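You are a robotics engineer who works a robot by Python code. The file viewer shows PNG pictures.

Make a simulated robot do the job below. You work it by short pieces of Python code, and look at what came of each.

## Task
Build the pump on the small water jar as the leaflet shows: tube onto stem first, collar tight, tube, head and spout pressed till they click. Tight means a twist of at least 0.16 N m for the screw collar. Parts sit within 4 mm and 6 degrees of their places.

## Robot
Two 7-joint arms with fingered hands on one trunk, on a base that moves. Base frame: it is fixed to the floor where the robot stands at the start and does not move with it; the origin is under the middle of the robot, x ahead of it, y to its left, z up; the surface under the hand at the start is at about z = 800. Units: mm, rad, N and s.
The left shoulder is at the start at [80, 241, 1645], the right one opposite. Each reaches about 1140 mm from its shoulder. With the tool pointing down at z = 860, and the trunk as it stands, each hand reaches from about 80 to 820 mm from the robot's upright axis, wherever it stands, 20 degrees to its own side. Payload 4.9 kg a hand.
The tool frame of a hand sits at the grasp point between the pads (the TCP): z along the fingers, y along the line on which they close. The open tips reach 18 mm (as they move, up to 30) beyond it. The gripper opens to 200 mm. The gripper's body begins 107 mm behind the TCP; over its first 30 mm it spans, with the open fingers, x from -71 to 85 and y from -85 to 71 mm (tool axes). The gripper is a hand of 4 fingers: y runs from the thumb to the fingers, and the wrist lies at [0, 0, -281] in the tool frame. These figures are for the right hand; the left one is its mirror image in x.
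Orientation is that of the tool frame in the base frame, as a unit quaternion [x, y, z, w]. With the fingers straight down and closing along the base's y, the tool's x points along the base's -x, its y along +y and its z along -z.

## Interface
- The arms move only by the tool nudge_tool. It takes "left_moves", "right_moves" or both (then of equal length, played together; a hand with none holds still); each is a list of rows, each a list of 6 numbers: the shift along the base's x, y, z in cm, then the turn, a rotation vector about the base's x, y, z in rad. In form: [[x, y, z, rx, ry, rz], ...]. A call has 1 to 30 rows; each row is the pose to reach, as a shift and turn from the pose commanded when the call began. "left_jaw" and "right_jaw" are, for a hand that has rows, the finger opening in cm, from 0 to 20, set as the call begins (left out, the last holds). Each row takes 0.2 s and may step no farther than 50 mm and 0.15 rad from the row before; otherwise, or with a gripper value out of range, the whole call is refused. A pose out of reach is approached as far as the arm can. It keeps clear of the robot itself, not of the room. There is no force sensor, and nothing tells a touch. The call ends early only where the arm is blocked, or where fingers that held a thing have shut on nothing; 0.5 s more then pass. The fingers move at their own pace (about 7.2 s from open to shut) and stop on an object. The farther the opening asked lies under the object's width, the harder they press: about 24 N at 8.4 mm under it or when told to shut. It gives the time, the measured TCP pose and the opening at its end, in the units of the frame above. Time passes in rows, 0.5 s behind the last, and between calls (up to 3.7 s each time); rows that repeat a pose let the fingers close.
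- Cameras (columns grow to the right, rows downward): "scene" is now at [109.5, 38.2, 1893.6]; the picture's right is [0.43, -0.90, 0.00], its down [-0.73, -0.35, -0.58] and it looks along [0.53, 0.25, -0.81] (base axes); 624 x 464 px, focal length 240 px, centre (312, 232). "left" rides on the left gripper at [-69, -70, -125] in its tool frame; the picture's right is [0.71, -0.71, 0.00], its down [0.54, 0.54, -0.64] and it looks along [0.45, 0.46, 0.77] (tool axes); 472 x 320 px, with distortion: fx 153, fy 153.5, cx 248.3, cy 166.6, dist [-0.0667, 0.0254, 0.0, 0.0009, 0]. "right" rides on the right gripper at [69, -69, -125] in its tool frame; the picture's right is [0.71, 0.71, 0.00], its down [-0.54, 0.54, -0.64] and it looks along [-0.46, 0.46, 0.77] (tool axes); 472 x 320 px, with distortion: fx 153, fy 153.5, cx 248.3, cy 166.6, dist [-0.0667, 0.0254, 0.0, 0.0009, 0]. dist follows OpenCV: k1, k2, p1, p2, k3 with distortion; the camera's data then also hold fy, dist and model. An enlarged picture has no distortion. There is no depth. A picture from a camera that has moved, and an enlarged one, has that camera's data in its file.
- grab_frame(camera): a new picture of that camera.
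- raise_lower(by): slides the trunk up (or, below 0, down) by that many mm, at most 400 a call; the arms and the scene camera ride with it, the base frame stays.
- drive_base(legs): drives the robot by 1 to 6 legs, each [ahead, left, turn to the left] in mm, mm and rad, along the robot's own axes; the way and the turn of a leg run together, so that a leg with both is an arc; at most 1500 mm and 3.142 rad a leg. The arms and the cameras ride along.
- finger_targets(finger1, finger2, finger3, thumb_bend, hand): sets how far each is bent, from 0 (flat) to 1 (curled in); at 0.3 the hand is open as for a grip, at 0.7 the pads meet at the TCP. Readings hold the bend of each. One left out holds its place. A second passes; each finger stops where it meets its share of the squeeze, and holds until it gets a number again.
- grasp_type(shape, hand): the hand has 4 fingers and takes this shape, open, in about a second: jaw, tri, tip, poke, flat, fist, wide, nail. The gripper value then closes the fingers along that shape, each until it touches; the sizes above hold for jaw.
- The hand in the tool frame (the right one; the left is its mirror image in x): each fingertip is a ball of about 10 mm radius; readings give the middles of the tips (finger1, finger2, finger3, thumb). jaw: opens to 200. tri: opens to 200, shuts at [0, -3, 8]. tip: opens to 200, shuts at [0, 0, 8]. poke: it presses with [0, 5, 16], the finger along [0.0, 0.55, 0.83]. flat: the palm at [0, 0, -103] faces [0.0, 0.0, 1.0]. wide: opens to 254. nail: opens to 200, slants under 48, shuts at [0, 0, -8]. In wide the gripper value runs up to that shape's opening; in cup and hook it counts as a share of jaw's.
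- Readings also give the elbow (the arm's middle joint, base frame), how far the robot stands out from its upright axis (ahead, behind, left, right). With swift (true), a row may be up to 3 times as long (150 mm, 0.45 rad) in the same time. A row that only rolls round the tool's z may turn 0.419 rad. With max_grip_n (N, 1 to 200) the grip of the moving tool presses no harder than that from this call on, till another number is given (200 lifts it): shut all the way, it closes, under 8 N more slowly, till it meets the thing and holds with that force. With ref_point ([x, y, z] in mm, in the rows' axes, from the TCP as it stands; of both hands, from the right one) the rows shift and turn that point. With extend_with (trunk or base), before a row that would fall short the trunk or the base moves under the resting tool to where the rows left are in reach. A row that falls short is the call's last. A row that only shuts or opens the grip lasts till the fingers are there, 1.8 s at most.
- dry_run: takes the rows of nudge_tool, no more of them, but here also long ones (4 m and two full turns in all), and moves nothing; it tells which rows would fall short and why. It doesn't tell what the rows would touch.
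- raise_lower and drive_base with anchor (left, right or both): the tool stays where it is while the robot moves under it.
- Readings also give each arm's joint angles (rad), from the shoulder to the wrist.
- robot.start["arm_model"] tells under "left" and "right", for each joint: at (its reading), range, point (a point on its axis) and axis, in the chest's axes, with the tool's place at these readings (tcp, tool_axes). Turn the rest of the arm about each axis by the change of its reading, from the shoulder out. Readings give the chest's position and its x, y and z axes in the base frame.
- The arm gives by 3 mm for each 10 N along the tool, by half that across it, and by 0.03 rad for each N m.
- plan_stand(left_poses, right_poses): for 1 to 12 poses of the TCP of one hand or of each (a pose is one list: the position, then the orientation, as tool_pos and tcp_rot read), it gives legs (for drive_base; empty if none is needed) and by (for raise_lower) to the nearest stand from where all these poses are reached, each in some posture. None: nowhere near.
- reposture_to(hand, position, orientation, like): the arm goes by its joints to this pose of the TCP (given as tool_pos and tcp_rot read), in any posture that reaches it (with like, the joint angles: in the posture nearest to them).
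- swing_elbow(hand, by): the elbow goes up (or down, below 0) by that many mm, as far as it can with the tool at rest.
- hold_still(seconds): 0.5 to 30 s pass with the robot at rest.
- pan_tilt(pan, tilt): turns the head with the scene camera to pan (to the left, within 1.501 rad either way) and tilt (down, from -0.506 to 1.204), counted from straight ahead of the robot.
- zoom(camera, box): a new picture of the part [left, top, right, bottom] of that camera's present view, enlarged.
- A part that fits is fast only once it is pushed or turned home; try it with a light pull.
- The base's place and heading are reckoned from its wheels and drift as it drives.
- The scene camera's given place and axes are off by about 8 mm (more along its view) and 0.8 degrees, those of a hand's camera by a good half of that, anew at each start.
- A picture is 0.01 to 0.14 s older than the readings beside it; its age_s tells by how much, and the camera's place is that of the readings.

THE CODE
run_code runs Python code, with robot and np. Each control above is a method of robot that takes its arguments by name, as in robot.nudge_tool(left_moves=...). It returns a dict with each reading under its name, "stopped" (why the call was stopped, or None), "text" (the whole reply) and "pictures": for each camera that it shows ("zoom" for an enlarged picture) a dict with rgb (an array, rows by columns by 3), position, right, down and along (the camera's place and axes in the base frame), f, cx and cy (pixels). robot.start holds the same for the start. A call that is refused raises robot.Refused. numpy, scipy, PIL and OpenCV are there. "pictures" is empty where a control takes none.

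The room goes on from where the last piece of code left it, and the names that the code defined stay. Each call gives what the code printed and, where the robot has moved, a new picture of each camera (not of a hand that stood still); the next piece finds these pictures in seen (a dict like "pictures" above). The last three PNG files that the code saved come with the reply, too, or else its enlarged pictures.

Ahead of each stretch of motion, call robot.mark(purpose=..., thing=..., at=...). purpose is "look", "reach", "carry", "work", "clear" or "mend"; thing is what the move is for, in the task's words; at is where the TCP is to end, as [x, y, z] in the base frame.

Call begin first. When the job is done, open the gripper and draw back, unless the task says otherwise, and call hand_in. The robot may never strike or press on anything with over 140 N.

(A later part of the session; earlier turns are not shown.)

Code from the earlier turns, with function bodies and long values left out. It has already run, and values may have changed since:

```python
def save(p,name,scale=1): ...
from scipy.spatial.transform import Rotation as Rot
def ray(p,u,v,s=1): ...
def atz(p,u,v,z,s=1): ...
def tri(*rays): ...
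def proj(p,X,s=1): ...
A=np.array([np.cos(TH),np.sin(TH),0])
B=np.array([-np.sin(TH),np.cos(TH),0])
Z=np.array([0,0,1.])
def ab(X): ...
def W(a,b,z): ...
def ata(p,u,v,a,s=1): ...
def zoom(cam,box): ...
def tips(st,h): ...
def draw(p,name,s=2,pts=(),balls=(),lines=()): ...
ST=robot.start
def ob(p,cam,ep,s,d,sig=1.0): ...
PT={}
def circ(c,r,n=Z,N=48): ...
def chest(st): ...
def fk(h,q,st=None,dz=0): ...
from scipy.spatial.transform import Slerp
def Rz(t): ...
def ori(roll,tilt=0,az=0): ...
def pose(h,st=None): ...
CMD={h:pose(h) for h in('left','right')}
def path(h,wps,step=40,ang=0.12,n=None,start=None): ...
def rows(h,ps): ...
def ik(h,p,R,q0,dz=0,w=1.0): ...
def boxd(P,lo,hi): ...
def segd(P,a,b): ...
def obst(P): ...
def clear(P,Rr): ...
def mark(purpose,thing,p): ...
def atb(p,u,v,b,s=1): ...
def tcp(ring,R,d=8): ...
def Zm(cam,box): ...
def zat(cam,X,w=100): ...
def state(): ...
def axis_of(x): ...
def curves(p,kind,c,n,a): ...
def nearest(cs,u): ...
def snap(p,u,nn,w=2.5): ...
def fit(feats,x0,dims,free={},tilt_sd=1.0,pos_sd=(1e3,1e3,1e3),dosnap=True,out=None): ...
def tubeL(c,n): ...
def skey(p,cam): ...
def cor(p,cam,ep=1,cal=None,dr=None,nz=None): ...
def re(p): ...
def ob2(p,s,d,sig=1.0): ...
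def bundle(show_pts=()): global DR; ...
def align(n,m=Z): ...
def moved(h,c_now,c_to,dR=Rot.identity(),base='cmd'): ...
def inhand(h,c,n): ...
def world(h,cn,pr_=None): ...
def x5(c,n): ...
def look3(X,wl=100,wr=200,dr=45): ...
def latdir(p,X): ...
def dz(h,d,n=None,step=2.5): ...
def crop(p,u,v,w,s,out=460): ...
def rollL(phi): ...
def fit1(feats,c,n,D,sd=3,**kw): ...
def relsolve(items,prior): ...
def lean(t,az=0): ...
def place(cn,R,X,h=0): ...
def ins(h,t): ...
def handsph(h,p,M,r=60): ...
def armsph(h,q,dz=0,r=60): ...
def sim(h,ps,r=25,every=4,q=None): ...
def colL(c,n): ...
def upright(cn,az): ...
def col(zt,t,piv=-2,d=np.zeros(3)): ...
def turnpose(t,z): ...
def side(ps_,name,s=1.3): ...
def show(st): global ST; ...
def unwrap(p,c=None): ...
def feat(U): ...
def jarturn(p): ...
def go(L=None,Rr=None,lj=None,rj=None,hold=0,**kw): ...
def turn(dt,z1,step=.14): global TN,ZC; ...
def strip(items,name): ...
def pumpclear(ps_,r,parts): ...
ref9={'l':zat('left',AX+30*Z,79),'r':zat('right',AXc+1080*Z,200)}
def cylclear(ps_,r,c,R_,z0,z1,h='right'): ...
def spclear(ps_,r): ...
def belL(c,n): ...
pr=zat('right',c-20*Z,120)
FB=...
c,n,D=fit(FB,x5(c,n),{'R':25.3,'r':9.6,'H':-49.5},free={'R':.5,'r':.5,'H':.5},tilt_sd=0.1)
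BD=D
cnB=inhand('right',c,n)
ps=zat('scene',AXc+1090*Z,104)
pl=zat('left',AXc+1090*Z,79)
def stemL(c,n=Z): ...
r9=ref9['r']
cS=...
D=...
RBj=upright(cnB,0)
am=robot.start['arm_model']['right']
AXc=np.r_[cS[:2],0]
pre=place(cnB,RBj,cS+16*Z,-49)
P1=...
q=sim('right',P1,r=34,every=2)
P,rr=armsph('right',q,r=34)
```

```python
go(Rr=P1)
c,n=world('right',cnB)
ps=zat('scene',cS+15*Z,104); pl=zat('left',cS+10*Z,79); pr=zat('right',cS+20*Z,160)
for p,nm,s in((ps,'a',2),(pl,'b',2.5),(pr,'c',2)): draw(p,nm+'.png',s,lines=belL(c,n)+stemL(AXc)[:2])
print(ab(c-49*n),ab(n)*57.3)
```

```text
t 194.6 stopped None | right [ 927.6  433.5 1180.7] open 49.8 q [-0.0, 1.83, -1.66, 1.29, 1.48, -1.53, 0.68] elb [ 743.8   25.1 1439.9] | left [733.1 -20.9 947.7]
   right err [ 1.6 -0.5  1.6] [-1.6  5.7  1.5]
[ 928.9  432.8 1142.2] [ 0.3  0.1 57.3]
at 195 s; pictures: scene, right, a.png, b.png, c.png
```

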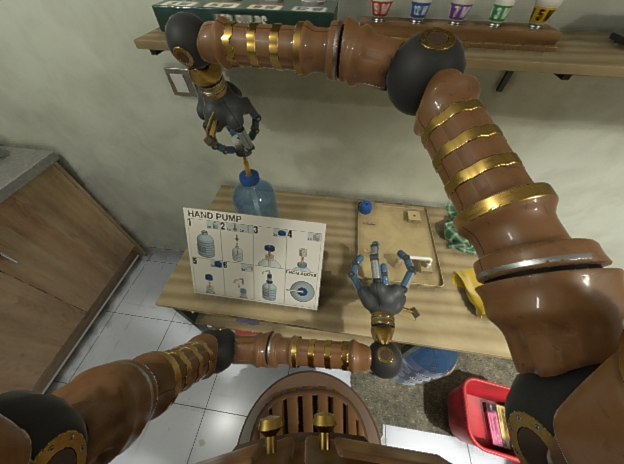

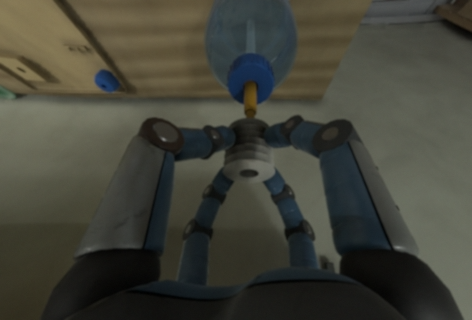

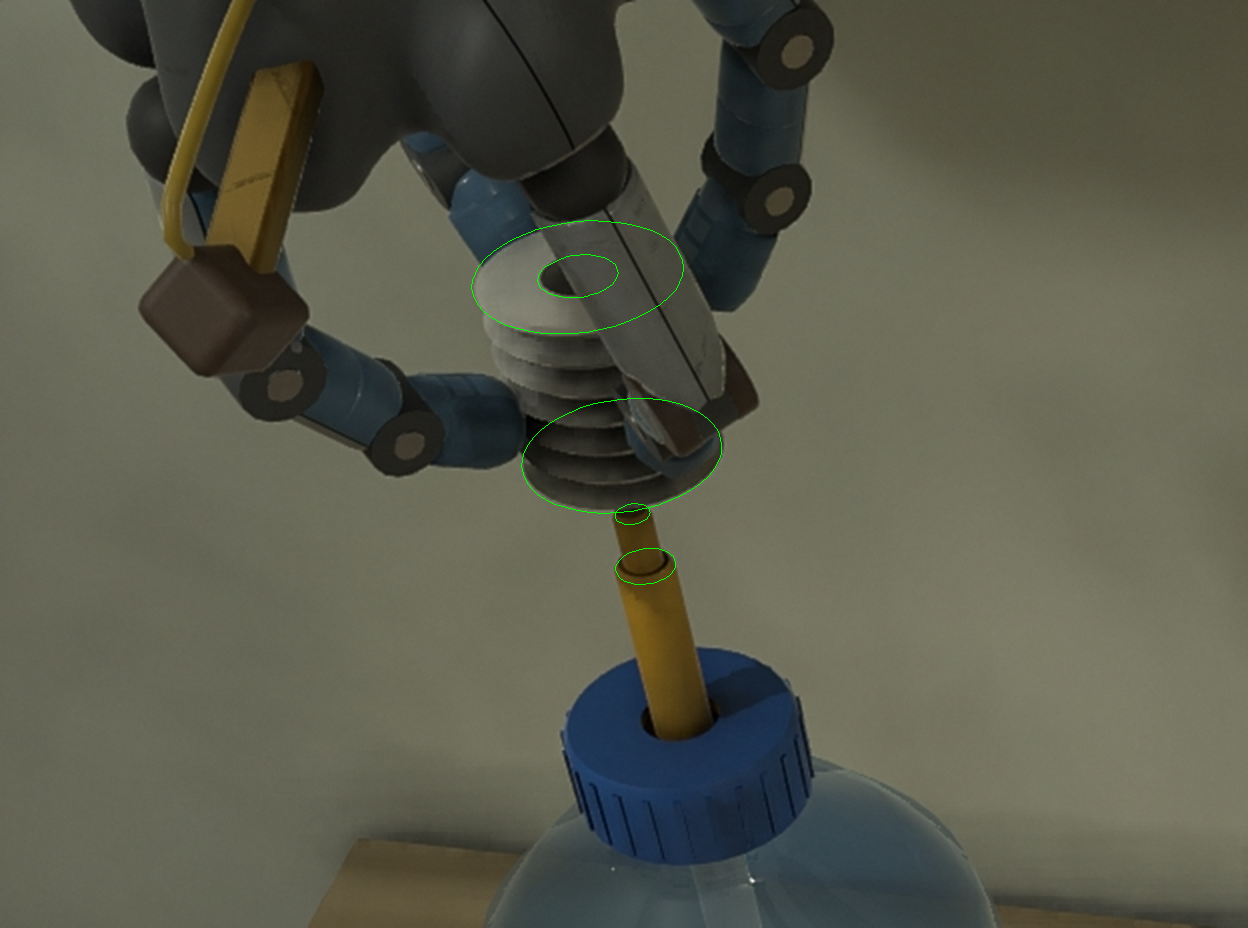

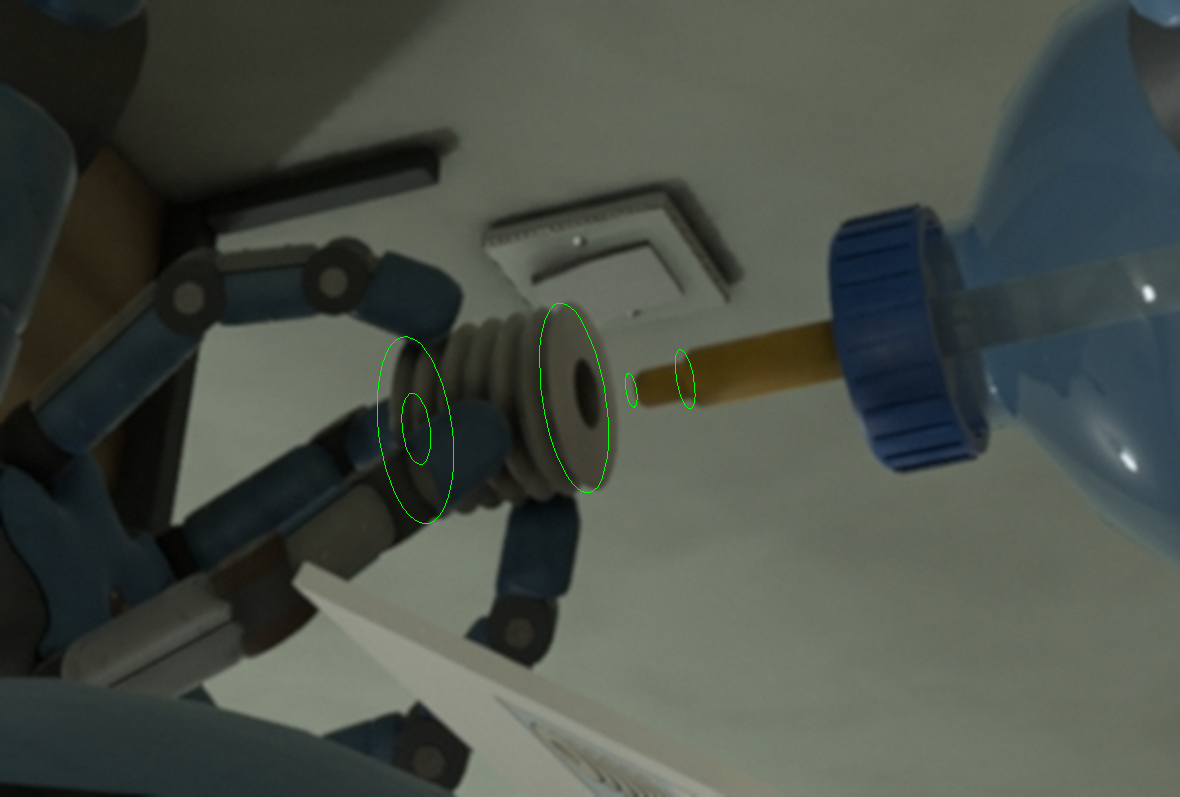

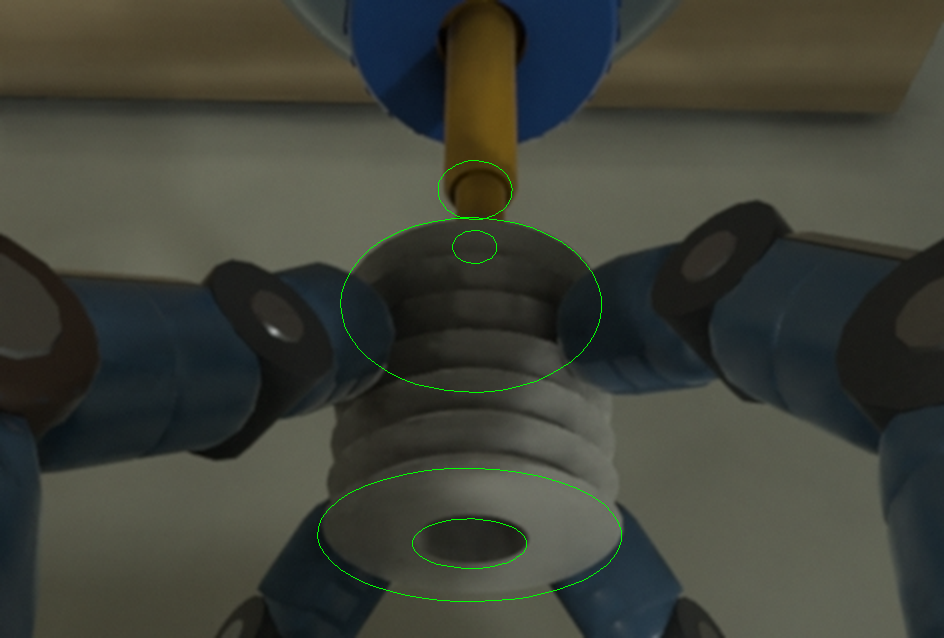

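```python
SDm={'rs':7.95,'rt':5.06}
Fb={'r':[(pr,2,'c',[0,'r'],[(415,538),(470,514),(524,538),(470,562)]),(pr,2,'c',[0,'R'],[(321,520),(470,454),(620,522),(470,592)]),(pr,2,'c',['H','R'],[(471,219),(390,241),(555,242)])],
 'l':[(pl,2.5,'c',['H','r'],[(582,359),(593,429),(575,393),(600,393)]),(pl,2.5,'c',['H','R'],[(574,301),(598,489),(620,410)])],
 's':[(ps,2,'c',[0,'R'],[(474,288),(520,238),(550,333)]),(ps,2,'c',[0,'r'],[(540,280)]),(ps,2,'c',['H','R'],[(524,465),(600,512),(720,455),(690,492)])]}
Fs={'r':[(pr,2,'s',['rs',-65,-16],[(447,60),(444,170),(517,60),(518,170)]),(pr,2,'s',['rt',-16,0],[(456,205),(505,205)]),(pr,2,'c',[-16,5.3],[(480,171)])],
 'l':[(pl,2.5,'s',['rs',-65,-16],[(710,344),(820,322),(720,402),(828,380)]),(pl,2.5,'s',['rt',-16,0],[(662,364),(668,403)]),(pl,2.5,'p',[0],[(640,388)])],
 's':[(ps,2,'s',['rs',-65,-16],[(622,600),(646,700),(683,590),(706,690)]),(ps,2,'s',['rt',-16,0],[(618,535),(657,532)]),(ps,2,'c',[-16,5.5],[(643,574)])]}
cam={'r':pr,'l':pl,'s':ps}
c,n,D=fit(sum(Fb.values(),[]),x5(c,n),BD,tilt_sd=.05);cS2,_,_=fit(sum(Fs.values(),[]),x5(cS,Z),SDm,tilt_sd=.003)
it=[]
for k in 'rls':
    cb,r1=fit1(Fb[k],c,n,BD,sd=2);cs,r2=fit1(Fs[k],cS2,Z,SDm,sd=2);print(k,ab(cb-49*n),ab(cs),r1,r2);it.append((cam[k],cS2,cb-49*n-cs))
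off=relsolve(it,c-49*n-cS2)
print(inhand('right',c,n),cnB,ST['right_fingertips'])
```

```text
c [930.65, 433.36, 1189.14] tilt deg [0.32, -0.13] sd [0.4, 0.15, 0.26] [0.62, 0.44] rms px 1.27 {}
c [928.01, 434.14, 1123.14] tilt deg [0.03, -0.04] sd [0.25, 0.18, 0.41] [0.17, 0.16] rms px 0.87 {}
r [ 930.   433.4 1140.4] [ 927.5  434.3 1123.6]  px 1.02   px 0.69 
l [ 930.   434.9 1139. ] [ 928.   434.8 1122.7]  px 0.32   px 0.35 
s [ 931.3  433.7 1140.2] [ 928.7  434.1 1124.3]  px 0.31   px 0.23 
right lat [ 0. -1.  0.] 1.02 vert [-0.7 -0.  -0.7] -13.55
left lat [ 0.9 -0.5  0. ] 1.68 vert [ 0.2  0.3 -0.9] -15.14
scene lat [ 0.4 -0.9  0. ] 1.56 vert [-0.5 -0.2 -0.8] -14.46
offset [ 1.6 -0.9 16.6] prior [ 2.4 -0.7 17. ]
(array([-4.3,  4. , -6.8]), array([-0.3,  0.2, -0.9])) (array([-4.2,  3.2, -9.3]), array([-0.3,  0.3, -0.9])) [[34.0, -1.1, 8.6], [0.0, 31.8, 6.4], [-31.8, -1.3, 7.4], [0.0, -33.1, 6.2]]
at 195 s; pictures: none, as the robot has not moved
```

```python
cnB=inhand('right',c,n);p0,R0_=pose('right');offh=np.r_[off[:2],0];pt=p0-offh
b0=CMD['right'][0]-offh
go(Rr=[(b0-d*Z,RBj) for d in (5,12,20,26)])
print('left over',ab(pose('right')[0]-pt))
c,n=world('right',cnB)
ps=zat('scene',cS,104); pl=zat('left',cS,79); pr=zat('right',cS,160)
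for p,nm,s in((ps,'a',2),(pl,'b',2.5),(pr,'c',2)): draw(p,nm+'.png',s,lines=belL(c,n)+stemL(np.r_[cS2[:2],-1.5])[1:3])
```

```text
t 195.9 stopped None | right [ 925.   434.9 1155.1] open 49.8 q [-0.0, 1.8, -1.67, 1.31, 1.45, -1.51, 0.7] elb [ 747.7   23.1 1423.3] | left [733.  -20.6 947.7]
   right err [0.7 0.1 2. ] [-2.4  8.4  1.3]
left over [ -1.    0.5 -25.6]
at 196 s; pictures: scene, right, a.png, b.png, c.png
```

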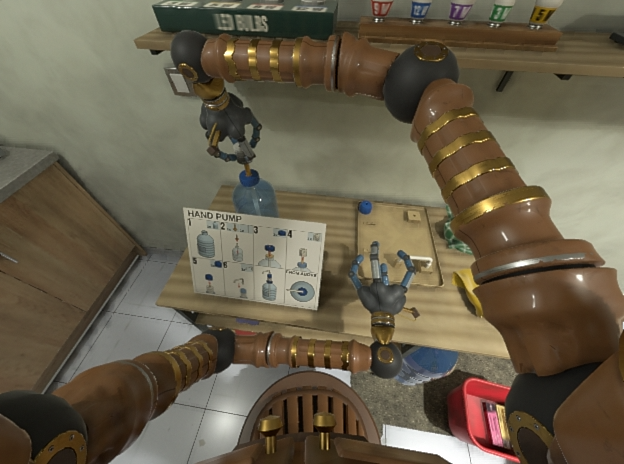

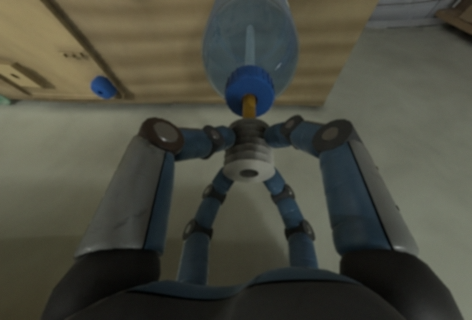

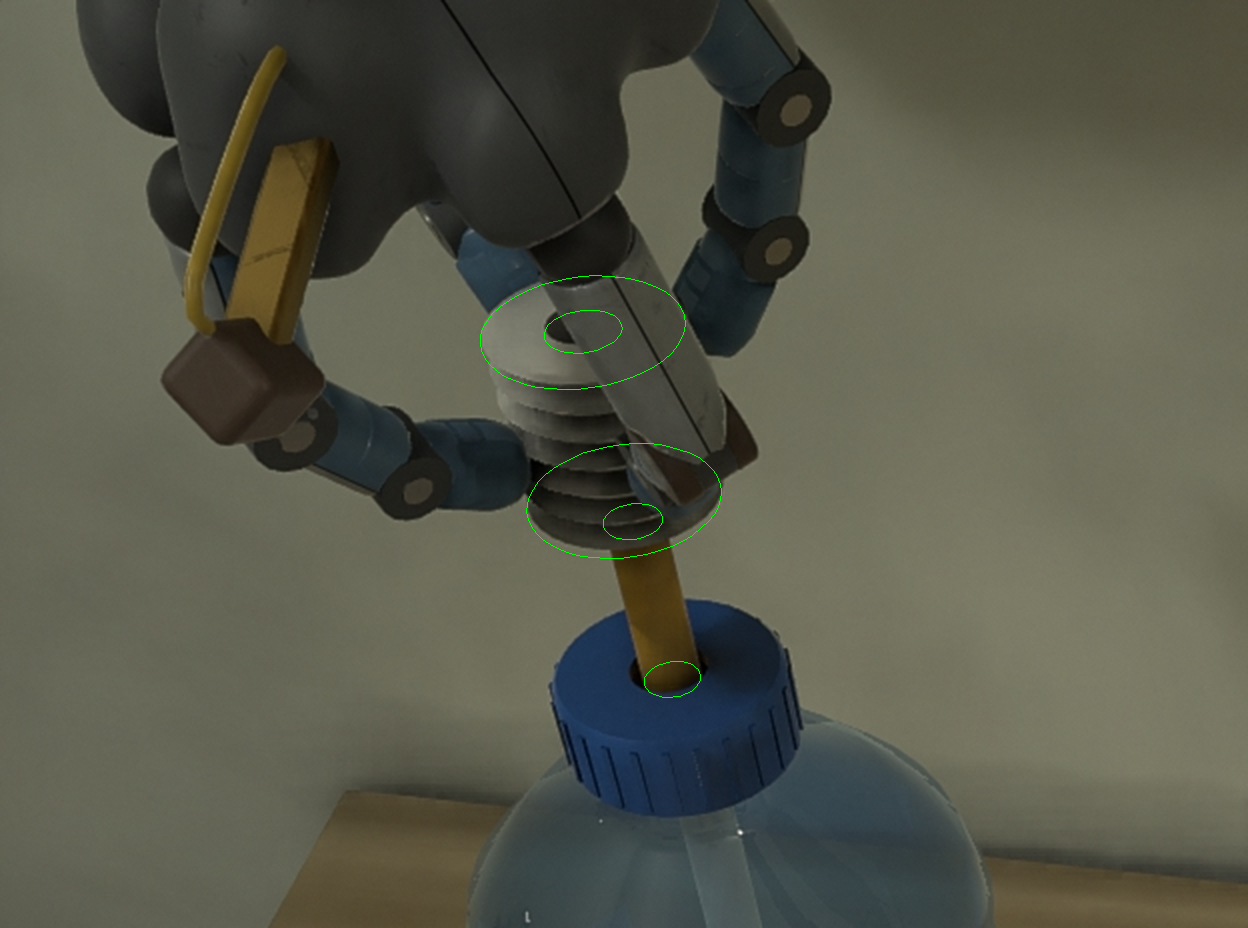

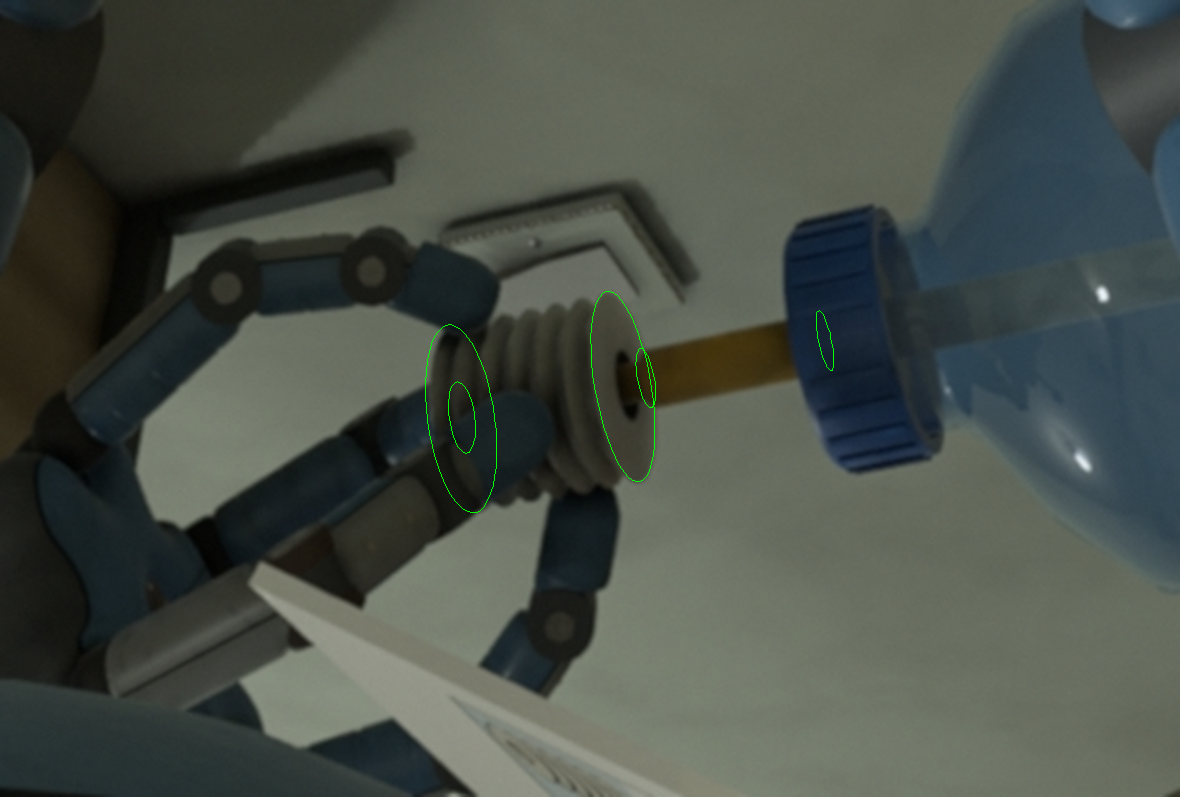

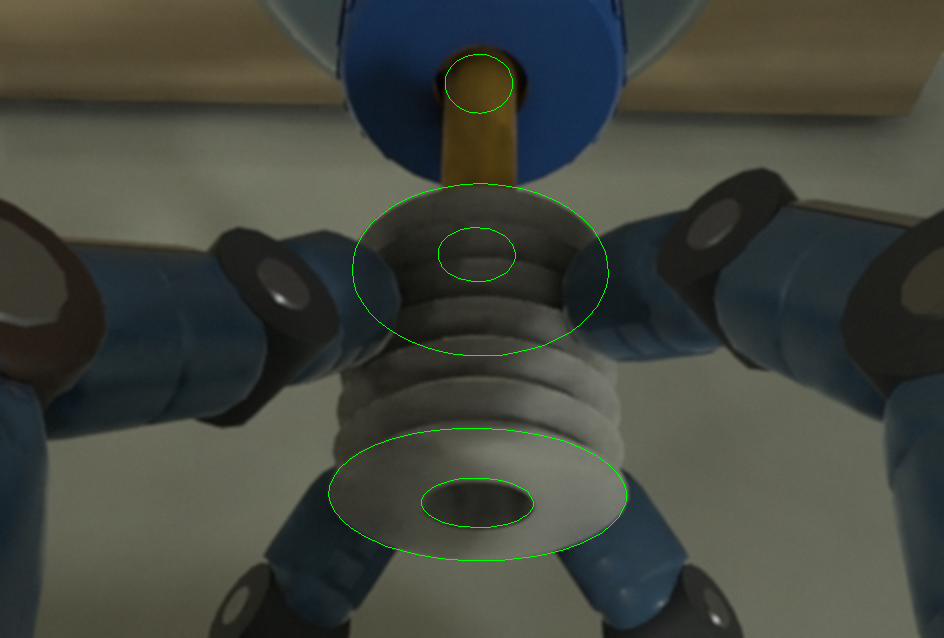

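```python
b0=CMD['right'][0]+1.0*A-0.5*B
go(Rr=[(b0-d*Z,RBj) for d in (3,7,11,16)])
e=pose('right')[0]-CMD['right'][0];print('left over',ab(pose('right')[0]-pt),ST['right_fingertips'])
c,n=world('right',cnB)
pl=zat('left',cS-20*Z,79); pr=zat('right',cS-15*Z,160)
for p,nm,s in((pl,'b',2.5),(pr,'c',2)): draw(p,nm+'.png',s,lines=belL(c,n)+stemL(np.r_[cS2[:2],-1.5])[1:3])
```

```text
t 197.0 stopped None | right [ 925.9  434.4 1139.2] open 49.8 q [-0.0, 1.79, -1.69, 1.31, 1.44, -1.49, 0.71] elb [ 748.5   23.1 1417.6] | left [733.2 -20.7 947.6]
   right err [0.5 0.1 2.1] [-2.4  8.4  1.3]
left over [ -0.1   0.1 -41.5] [[34.0, -1.1, 8.6], [0.0, 31.8, 6.4], [-31.8, -1.3, 7.4], [0.0, -33.1, 6.2]]
at 197 s; pictures: scene, right, b.png, c.png
```

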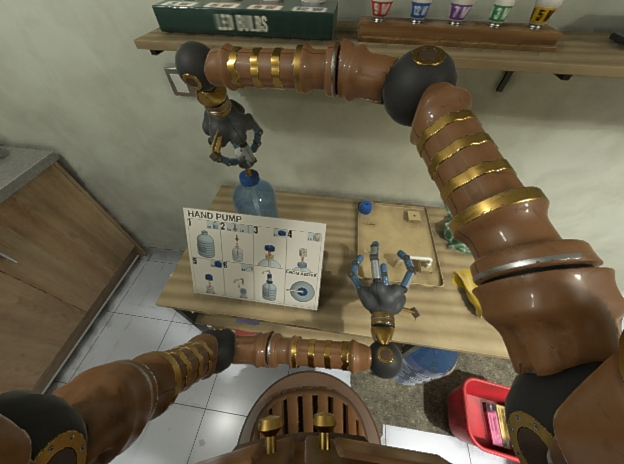

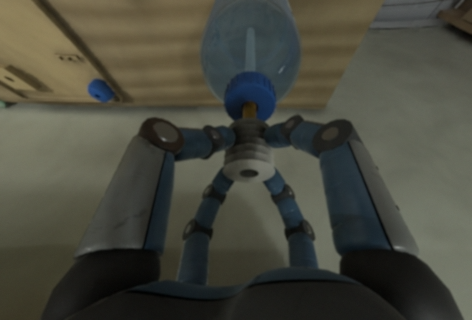

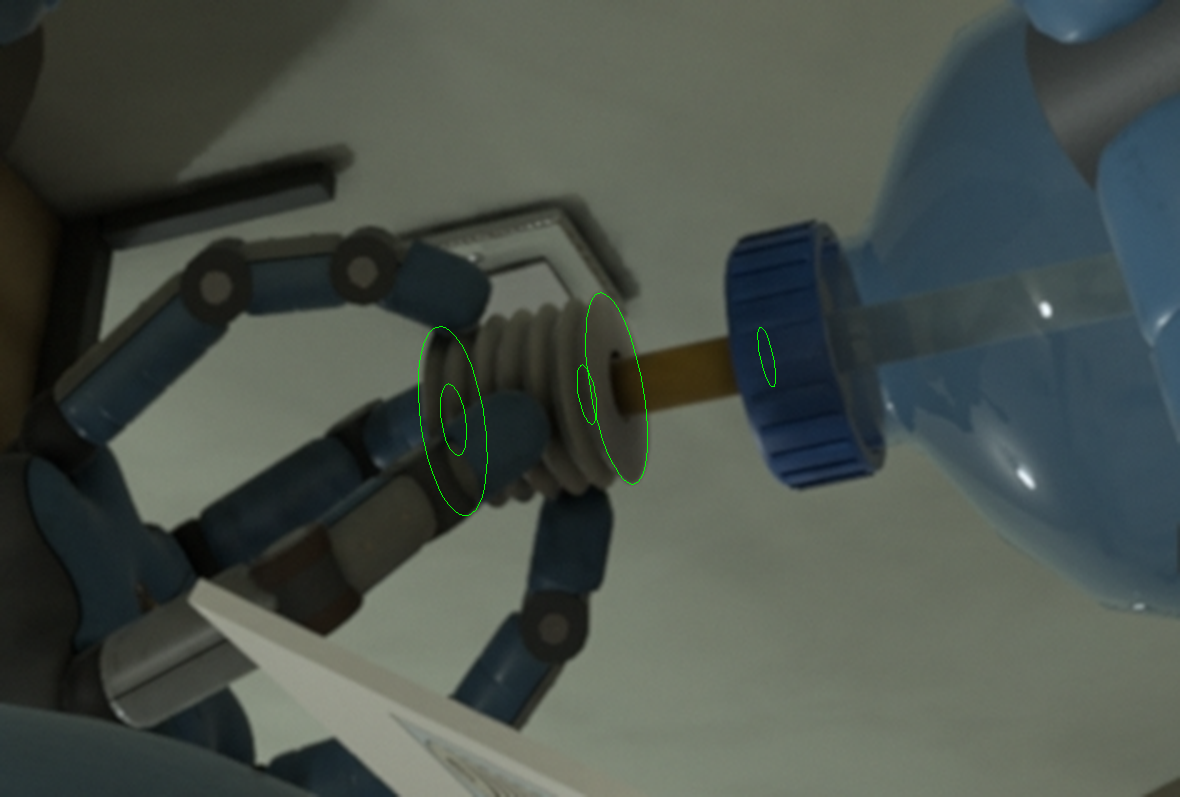

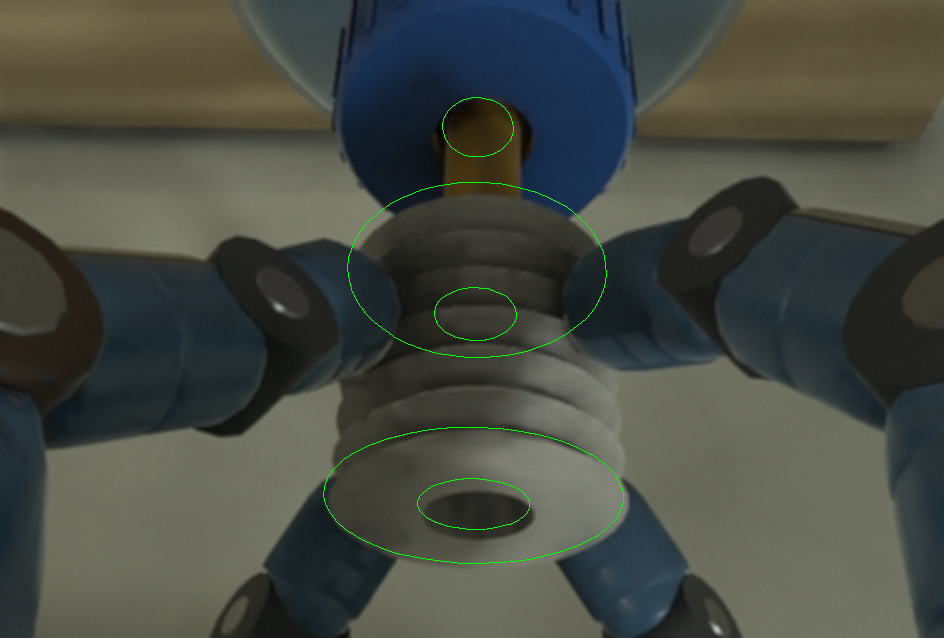

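```python
b0=CMD['right'][0]
go(Rr=[(b0-d*Z,RBj) for d in (7,17,27,35,39,41)])
print('left over',ab(pose('right')[0]-pt),ST['right_fingertips'])
c,n=world('right',cnB);print(ab(c))
ps=zat('scene',cS-40*Z,104);pl=zat('left',cS-40*Z,79); pr=zat('right',cS-40*Z,160)
for p,nm,s in((ps,'a',2),(pl,'b',2.5),(pr,'c',2)): draw(p,nm+'.png',s)
```

```text
t 198.6 stopped None | right [ 924.8  435.1 1097.2] open 49.1 q [-0.0, 1.75, -1.73, 1.33, 1.41, -1.45, 0.74] elb [ 753.    25.2 1397.7] | left [733.  -20.8 947.8]
   right err [-0.6  0.8  1.1] [-2.4  8.4  1.3]
left over [ -1.2   0.8 -83.5] [[34.0, -1.1, 8.6], [-0.7, 32.3, 6.2], [-34.7, -1.0, 7.8], [1.3, -33.4, 6.9]]
[ 927.8  435.1 1105.6]
at 199 s; pictures: scene, right, a.png, b.png, c.png
```

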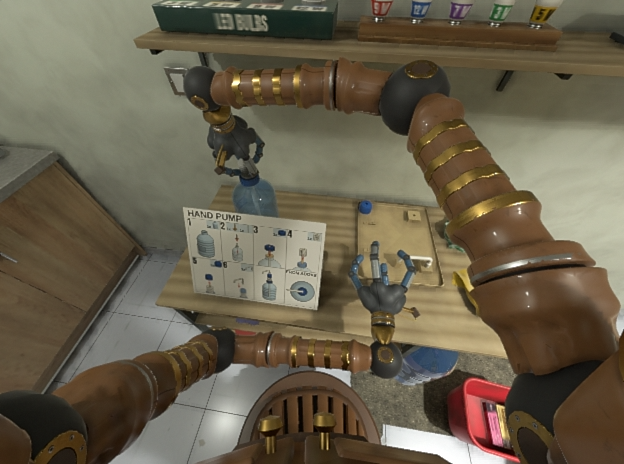

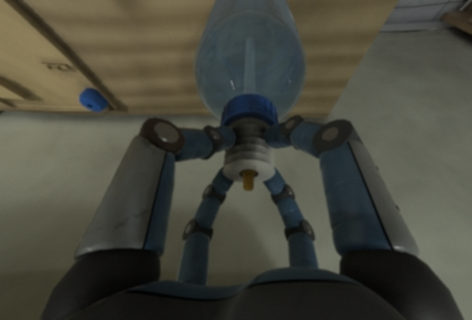

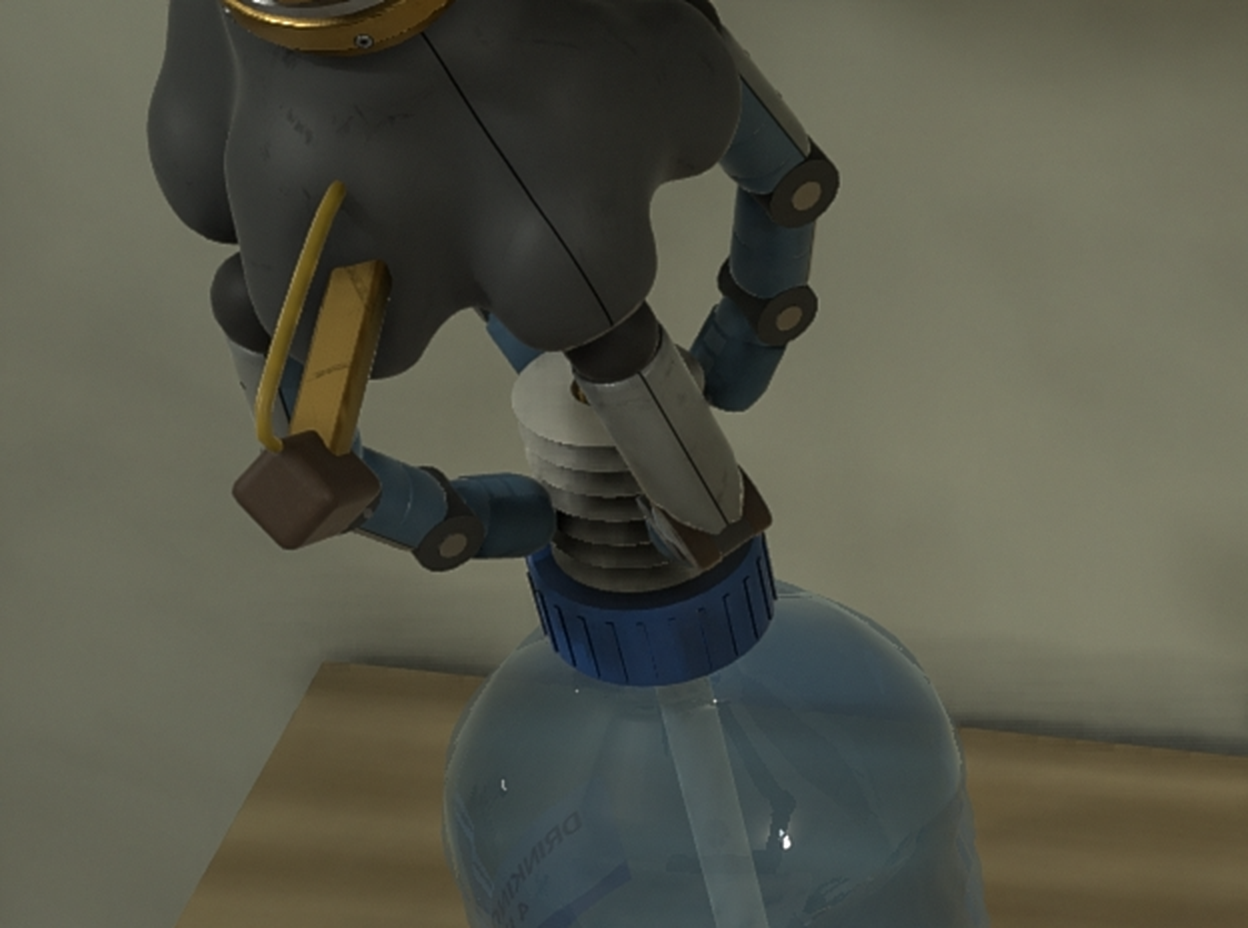

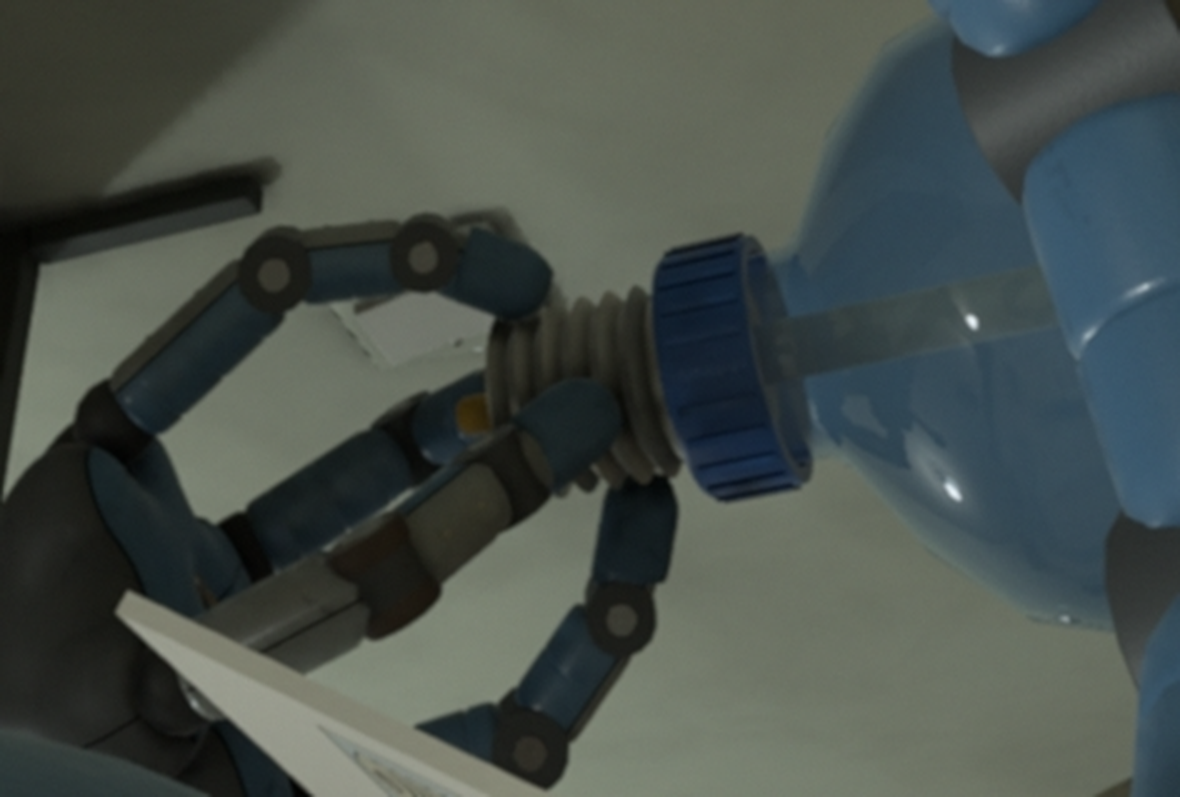

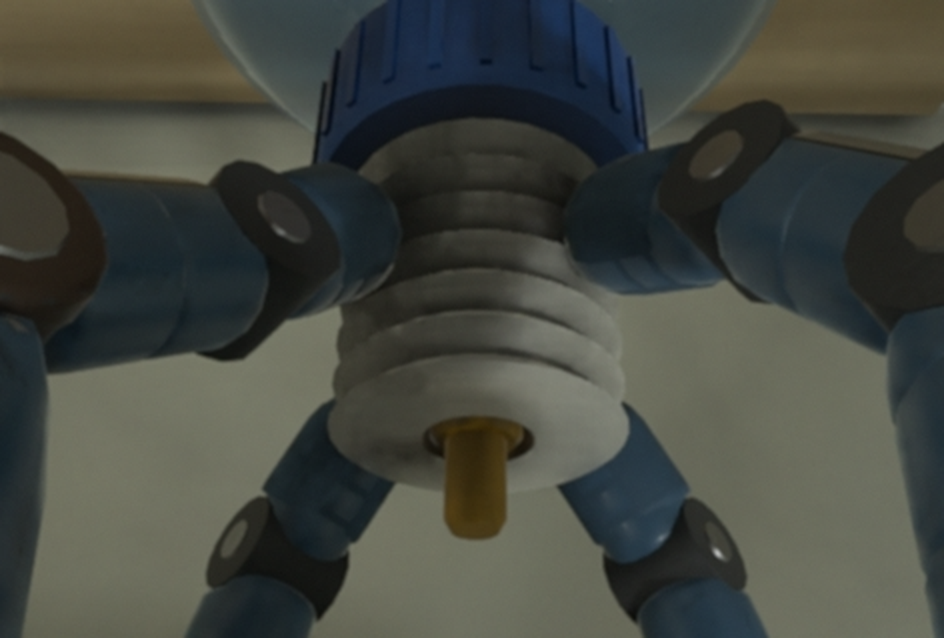

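```python
cH=PT['head']
def headL(c,n,D={'R':26,'Rt':19.5,'hs':-13,'H':-40,'r':5.5}): return [circ(c,D['r'],n),circ(c,D['Rt'],n),circ(c+D['hs']*n,D['R'],n),circ(c+D['H']*n,D['R'],n)]
ps=zat('scene',cH,104);pl=zat('left',cH-20*Z,79); pr=zat('right',cH-20*Z,79)
for p,nm,s in((ps,'a',2),(pl,'b',2.5),(pr,'c',2.5)): draw(p,nm+'.png',s,lines=headL(cH,Z))
```

```text
at 199 s; pictures: a.png, b.png, c.png
```

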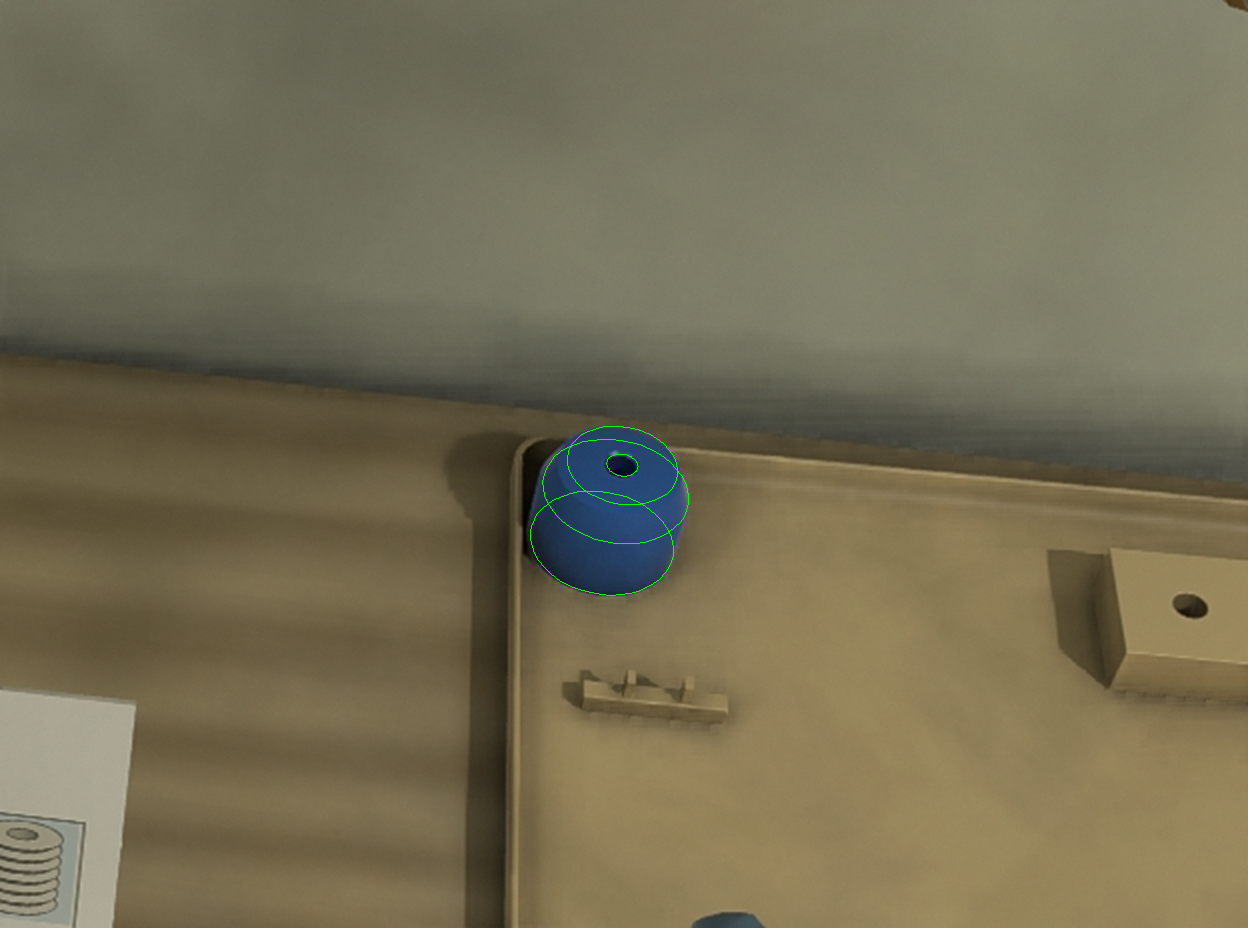

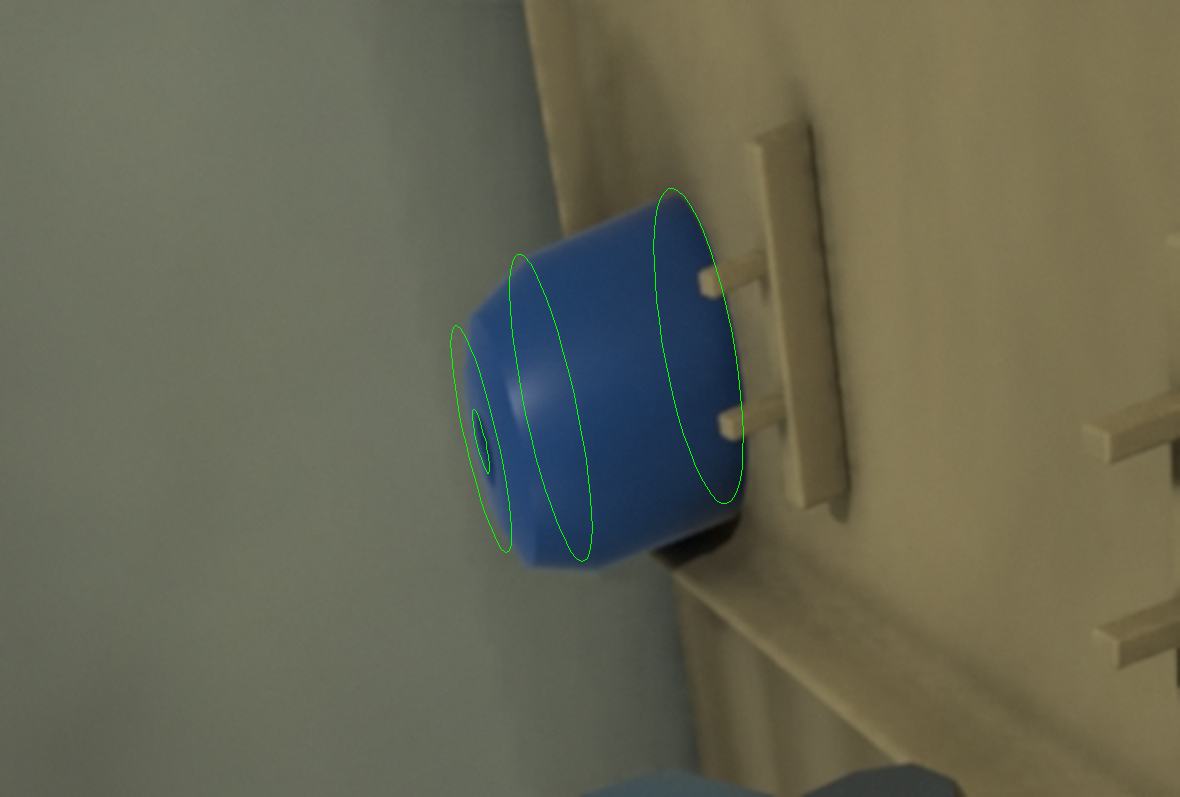

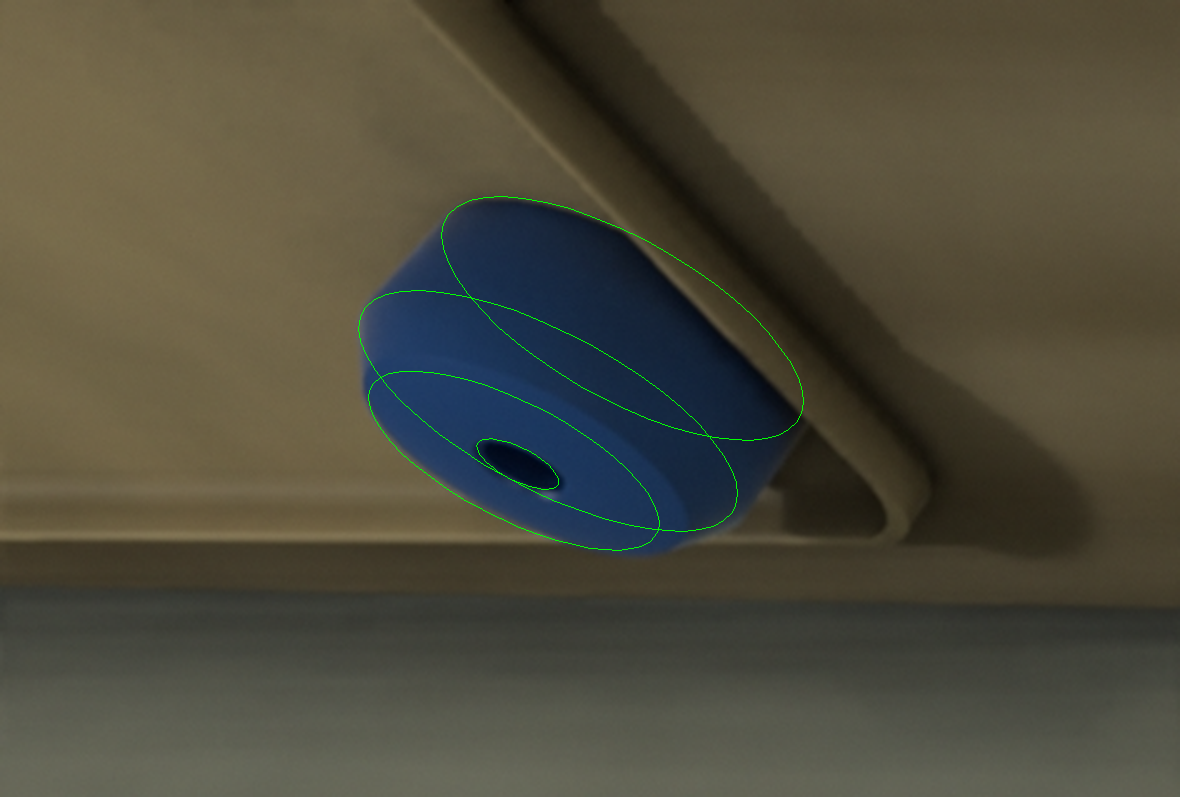

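```python
HD={'R':26.3,'Rt':21.5,'ht':-2.5,'hs':-13.5,'H':-39.5,'r':5.5}
FH=[(ps,2,'c',[0,'r'],[(607,463),(638,466),(622,477),(624,453)]),(ps,2,'c',['H','R'],[(610,596),(540,563),(665,573)]),(ps,2,'s',['R','H','hs'],[(533,505),(682,525)]),(ps,2,'c',['ht','Rt'],[(612,425)]),
 (pl,2.5,'s',['R','H','hs'],[(560,241),(650,203),(620,561),(710,524)]),(pl,2.5,'c',['ht','Rt'],[(472,319),(528,567)]),(pl,2.5,'c',['hs','R'],[(528,258),(597,569)]),(pl,2.5,'c',['H','R'],[(735,350),(745,470),(703,225)]),(pl,2.5,'p',[0],[(486,449)]),
 (pr,2.5,'c',[0,'r'],[(479,444),(563,486),(530,449),(510,481)]),(pr,2.5,'s',['R','H','hs'],[(425,242),(385,288),(790,450),(755,498)]),(pr,2.5,'c',['ht','Rt'],[(364,395),(420,470),(520,527),(640,556)]),(pr,2.5,'c',['H','R'],[(500,199),(580,215)])]
cH,nH,HD=fit(FH,x5(cH,Z),HD,free={k:1.5 for k in HD},tilt_sd=.003)
def headL(c,n): return [circ(c,HD['r'],n),circ(c+HD['ht']*n,HD['Rt'],n),circ(c+HD['hs']*n,HD['R'],n),circ(c+HD['H']*n,HD['R'],n)]
print('rim left',ab(atz(ps,517,520,815,2)),ab(atz(pr,700,315,815,2.5)),'rim far',ab(atz(ps,800,459,815,2)),ab(atz(pr,300,538,815,2.5)),'table far edge',ab(atz(ps,800,440,802,2)),ab(atz(pr,300,592,802,2.5)))
az=80;RH=ori(az-45,24,az);gH=tcp(np.r_[cH[:2],828.5],RH)
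p0=CMD['right'][0]
def Rm(f): return Slerp([0,1],Rot.concatenate([RBj,RH]))(f)
P1=path('right',[(p0+22*Z-4*A,RBj),(p0+52*Z-14*A-8*B,RBj),(p0+58*Z-22*A-70*B,RBj),(W(915,240,1095),Rm(.12)),(W(960,110,1000),Rm(.45)),(gH+85*Z-25*A+12*B,Rm(.92)),(gH+60*Z-4*A,RH)],step=36)+[(gH+52*Z-1*A,RH)]
print(pumpclear(P1,47,[(25.5,1058,1108),(6,1108,1125),(33,1035,1059),(80,800,1010)]));q=sim('right',P1+[(gH,RH)],r=45,every=3)
```

```text
c [1068.91, 3.2, 844.36] tilt deg [-0.25, -0.1] sd [0.17, 0.12, 0.29] [0.34, 0.2] rms px 0.99 {'R': np.float64(26.7), 'Rt': np.float64(21.8), 'ht': np.float64(-1.67), 'hs': np.float64(-15.03), 'H': np.float64(-40.22), 'r': np.float64(5.51)}
rim left [1064.9   34.5  815. ] [1058.3   29.8  815. ] rim far [1112.   -68.6  815. ] [1113.2  -99.3  815. ] table far edge [1135.8  -72.4  802. ] [1139.9 -133.7  802. ]
[14, 23, 26, 45, 59, 76, 97, 110, 121, 135, 153, 173, 192, 212, 233, 254, 274, 294, 313, 313]
2 [0.12, 1.83, -1.67, 1.5, 1.46, -1.5, 0.78] shelf 48
5 [0.37, 1.81, -1.66, 1.75, 1.42, -1.41, 0.71] shelf 47
8 [0.6, 1.75, -1.71, 1.9, 1.33, -1.25, 0.46] shelf 55
11 [0.79, 1.67, -1.78, 1.9, 1.32, -1.05, 0.01] shelf 85
14 [0.89, 1.57, -1.8, 1.74, 1.49, -0.95, -0.65] shelf 111
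17 [0.88, 1.44, -1.75, 1.44, 1.69, -1.03, -1.37] shelf 149
20 [0.8, 1.32, -1.75, 1.19, 1.72, -1.03, -1.67] shelf 204
min {'shelf': 41, 'wall': 5, 'table': 3, 'leaf': 74, 'jar': 74, 'other': 104, 'ik': 0}
at 199 s; pictures: none, as the robot has not moved
```

```python
az=80;RH=ori(az-45,22.5,az);dH=np.cos(np.radians(az))*A+np.sin(np.radians(az))*B;gH=tcp(np.r_[cH[:2],829.5]-2.3*dH,RH)
mark('clear','bellows',p0+52*Z-8*A)
go(Rr=[(p0,RBj)],rj=67,hold=3)
print(ST['right_fingertips'])
assert ST['right_opening']>64
P1=[(p0+10*Z,RBj)]+path('right',[(p0+30*Z-1*A,RBj),(p0+55*Z-8*A-6*B,RBj),(p0+60*Z-20*A-70*B,RBj),(W(915,240,1095),Rm(.12)),(W(960,110,1000),Rm(.45)),(gH+88*Z-35*A+14*B,Rm(.92)),(gH+66*Z-12*A+2*B,RH)],step=36,start=(p0+10*Z,RBj))+[(gH+56*Z-5*A,RH),(gH+52*Z-3*A,RH)]
print(pumpclear(P1,43.5,[(25.5,1058,1108),(6,1108,1125),(33,1035,1059),(80,800,1010)]))
mark('reach','head',gH)
go(Rr=P1)
ps=zat('scene',cH,104); pl=zat('left',cH+5*Z,79); pr=zat('right',cH,200)
for p,nm in((ps,'a'),(pl,'b'),(pr,'c')): draw(p,nm+'.png',2,lines=headL(cH,Z),balls=[(t,10) for t in tips(ST,'right')])
```

```text
t 200.3 stopped None | right [ 925.9  434.8 1096.8] open 67.9 q [-0.0, 1.75, -1.73, 1.33, 1.41, -1.45, 0.74] elb [ 750.8   26.2 1396.5] | left [733.1 -20.7 947.7]
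   right err [0.6 0.5 0.7] [-2.4  8.4  1.3]
[[43.3, -0.1, 8.3], [0.6, 43.3, 8.0], [-43.3, 0.3, 7.5], [0.5, -43.1, 7.6]]
[5, 15, 22, 34, 51, 68, 86, 104, 116, 129, 147, 168, 188, 208, 229, 250, 271, 292, 313, 316, 317]
t 205.6 stopped None | right [1064.9   -1.4  889.5] open 68.0 q [0.83, 1.42, -1.76, 1.3, 1.75, -1.06, -1.59] elb [ 706.3 -328.6 1248.9] | left [733.5 -20.4 947.3]
   right err [-0.   0.7  0.6] [-5.2  4.1 -1.5]
at 206 s; pictures: scene, right, a.png, b.png, c.png
```

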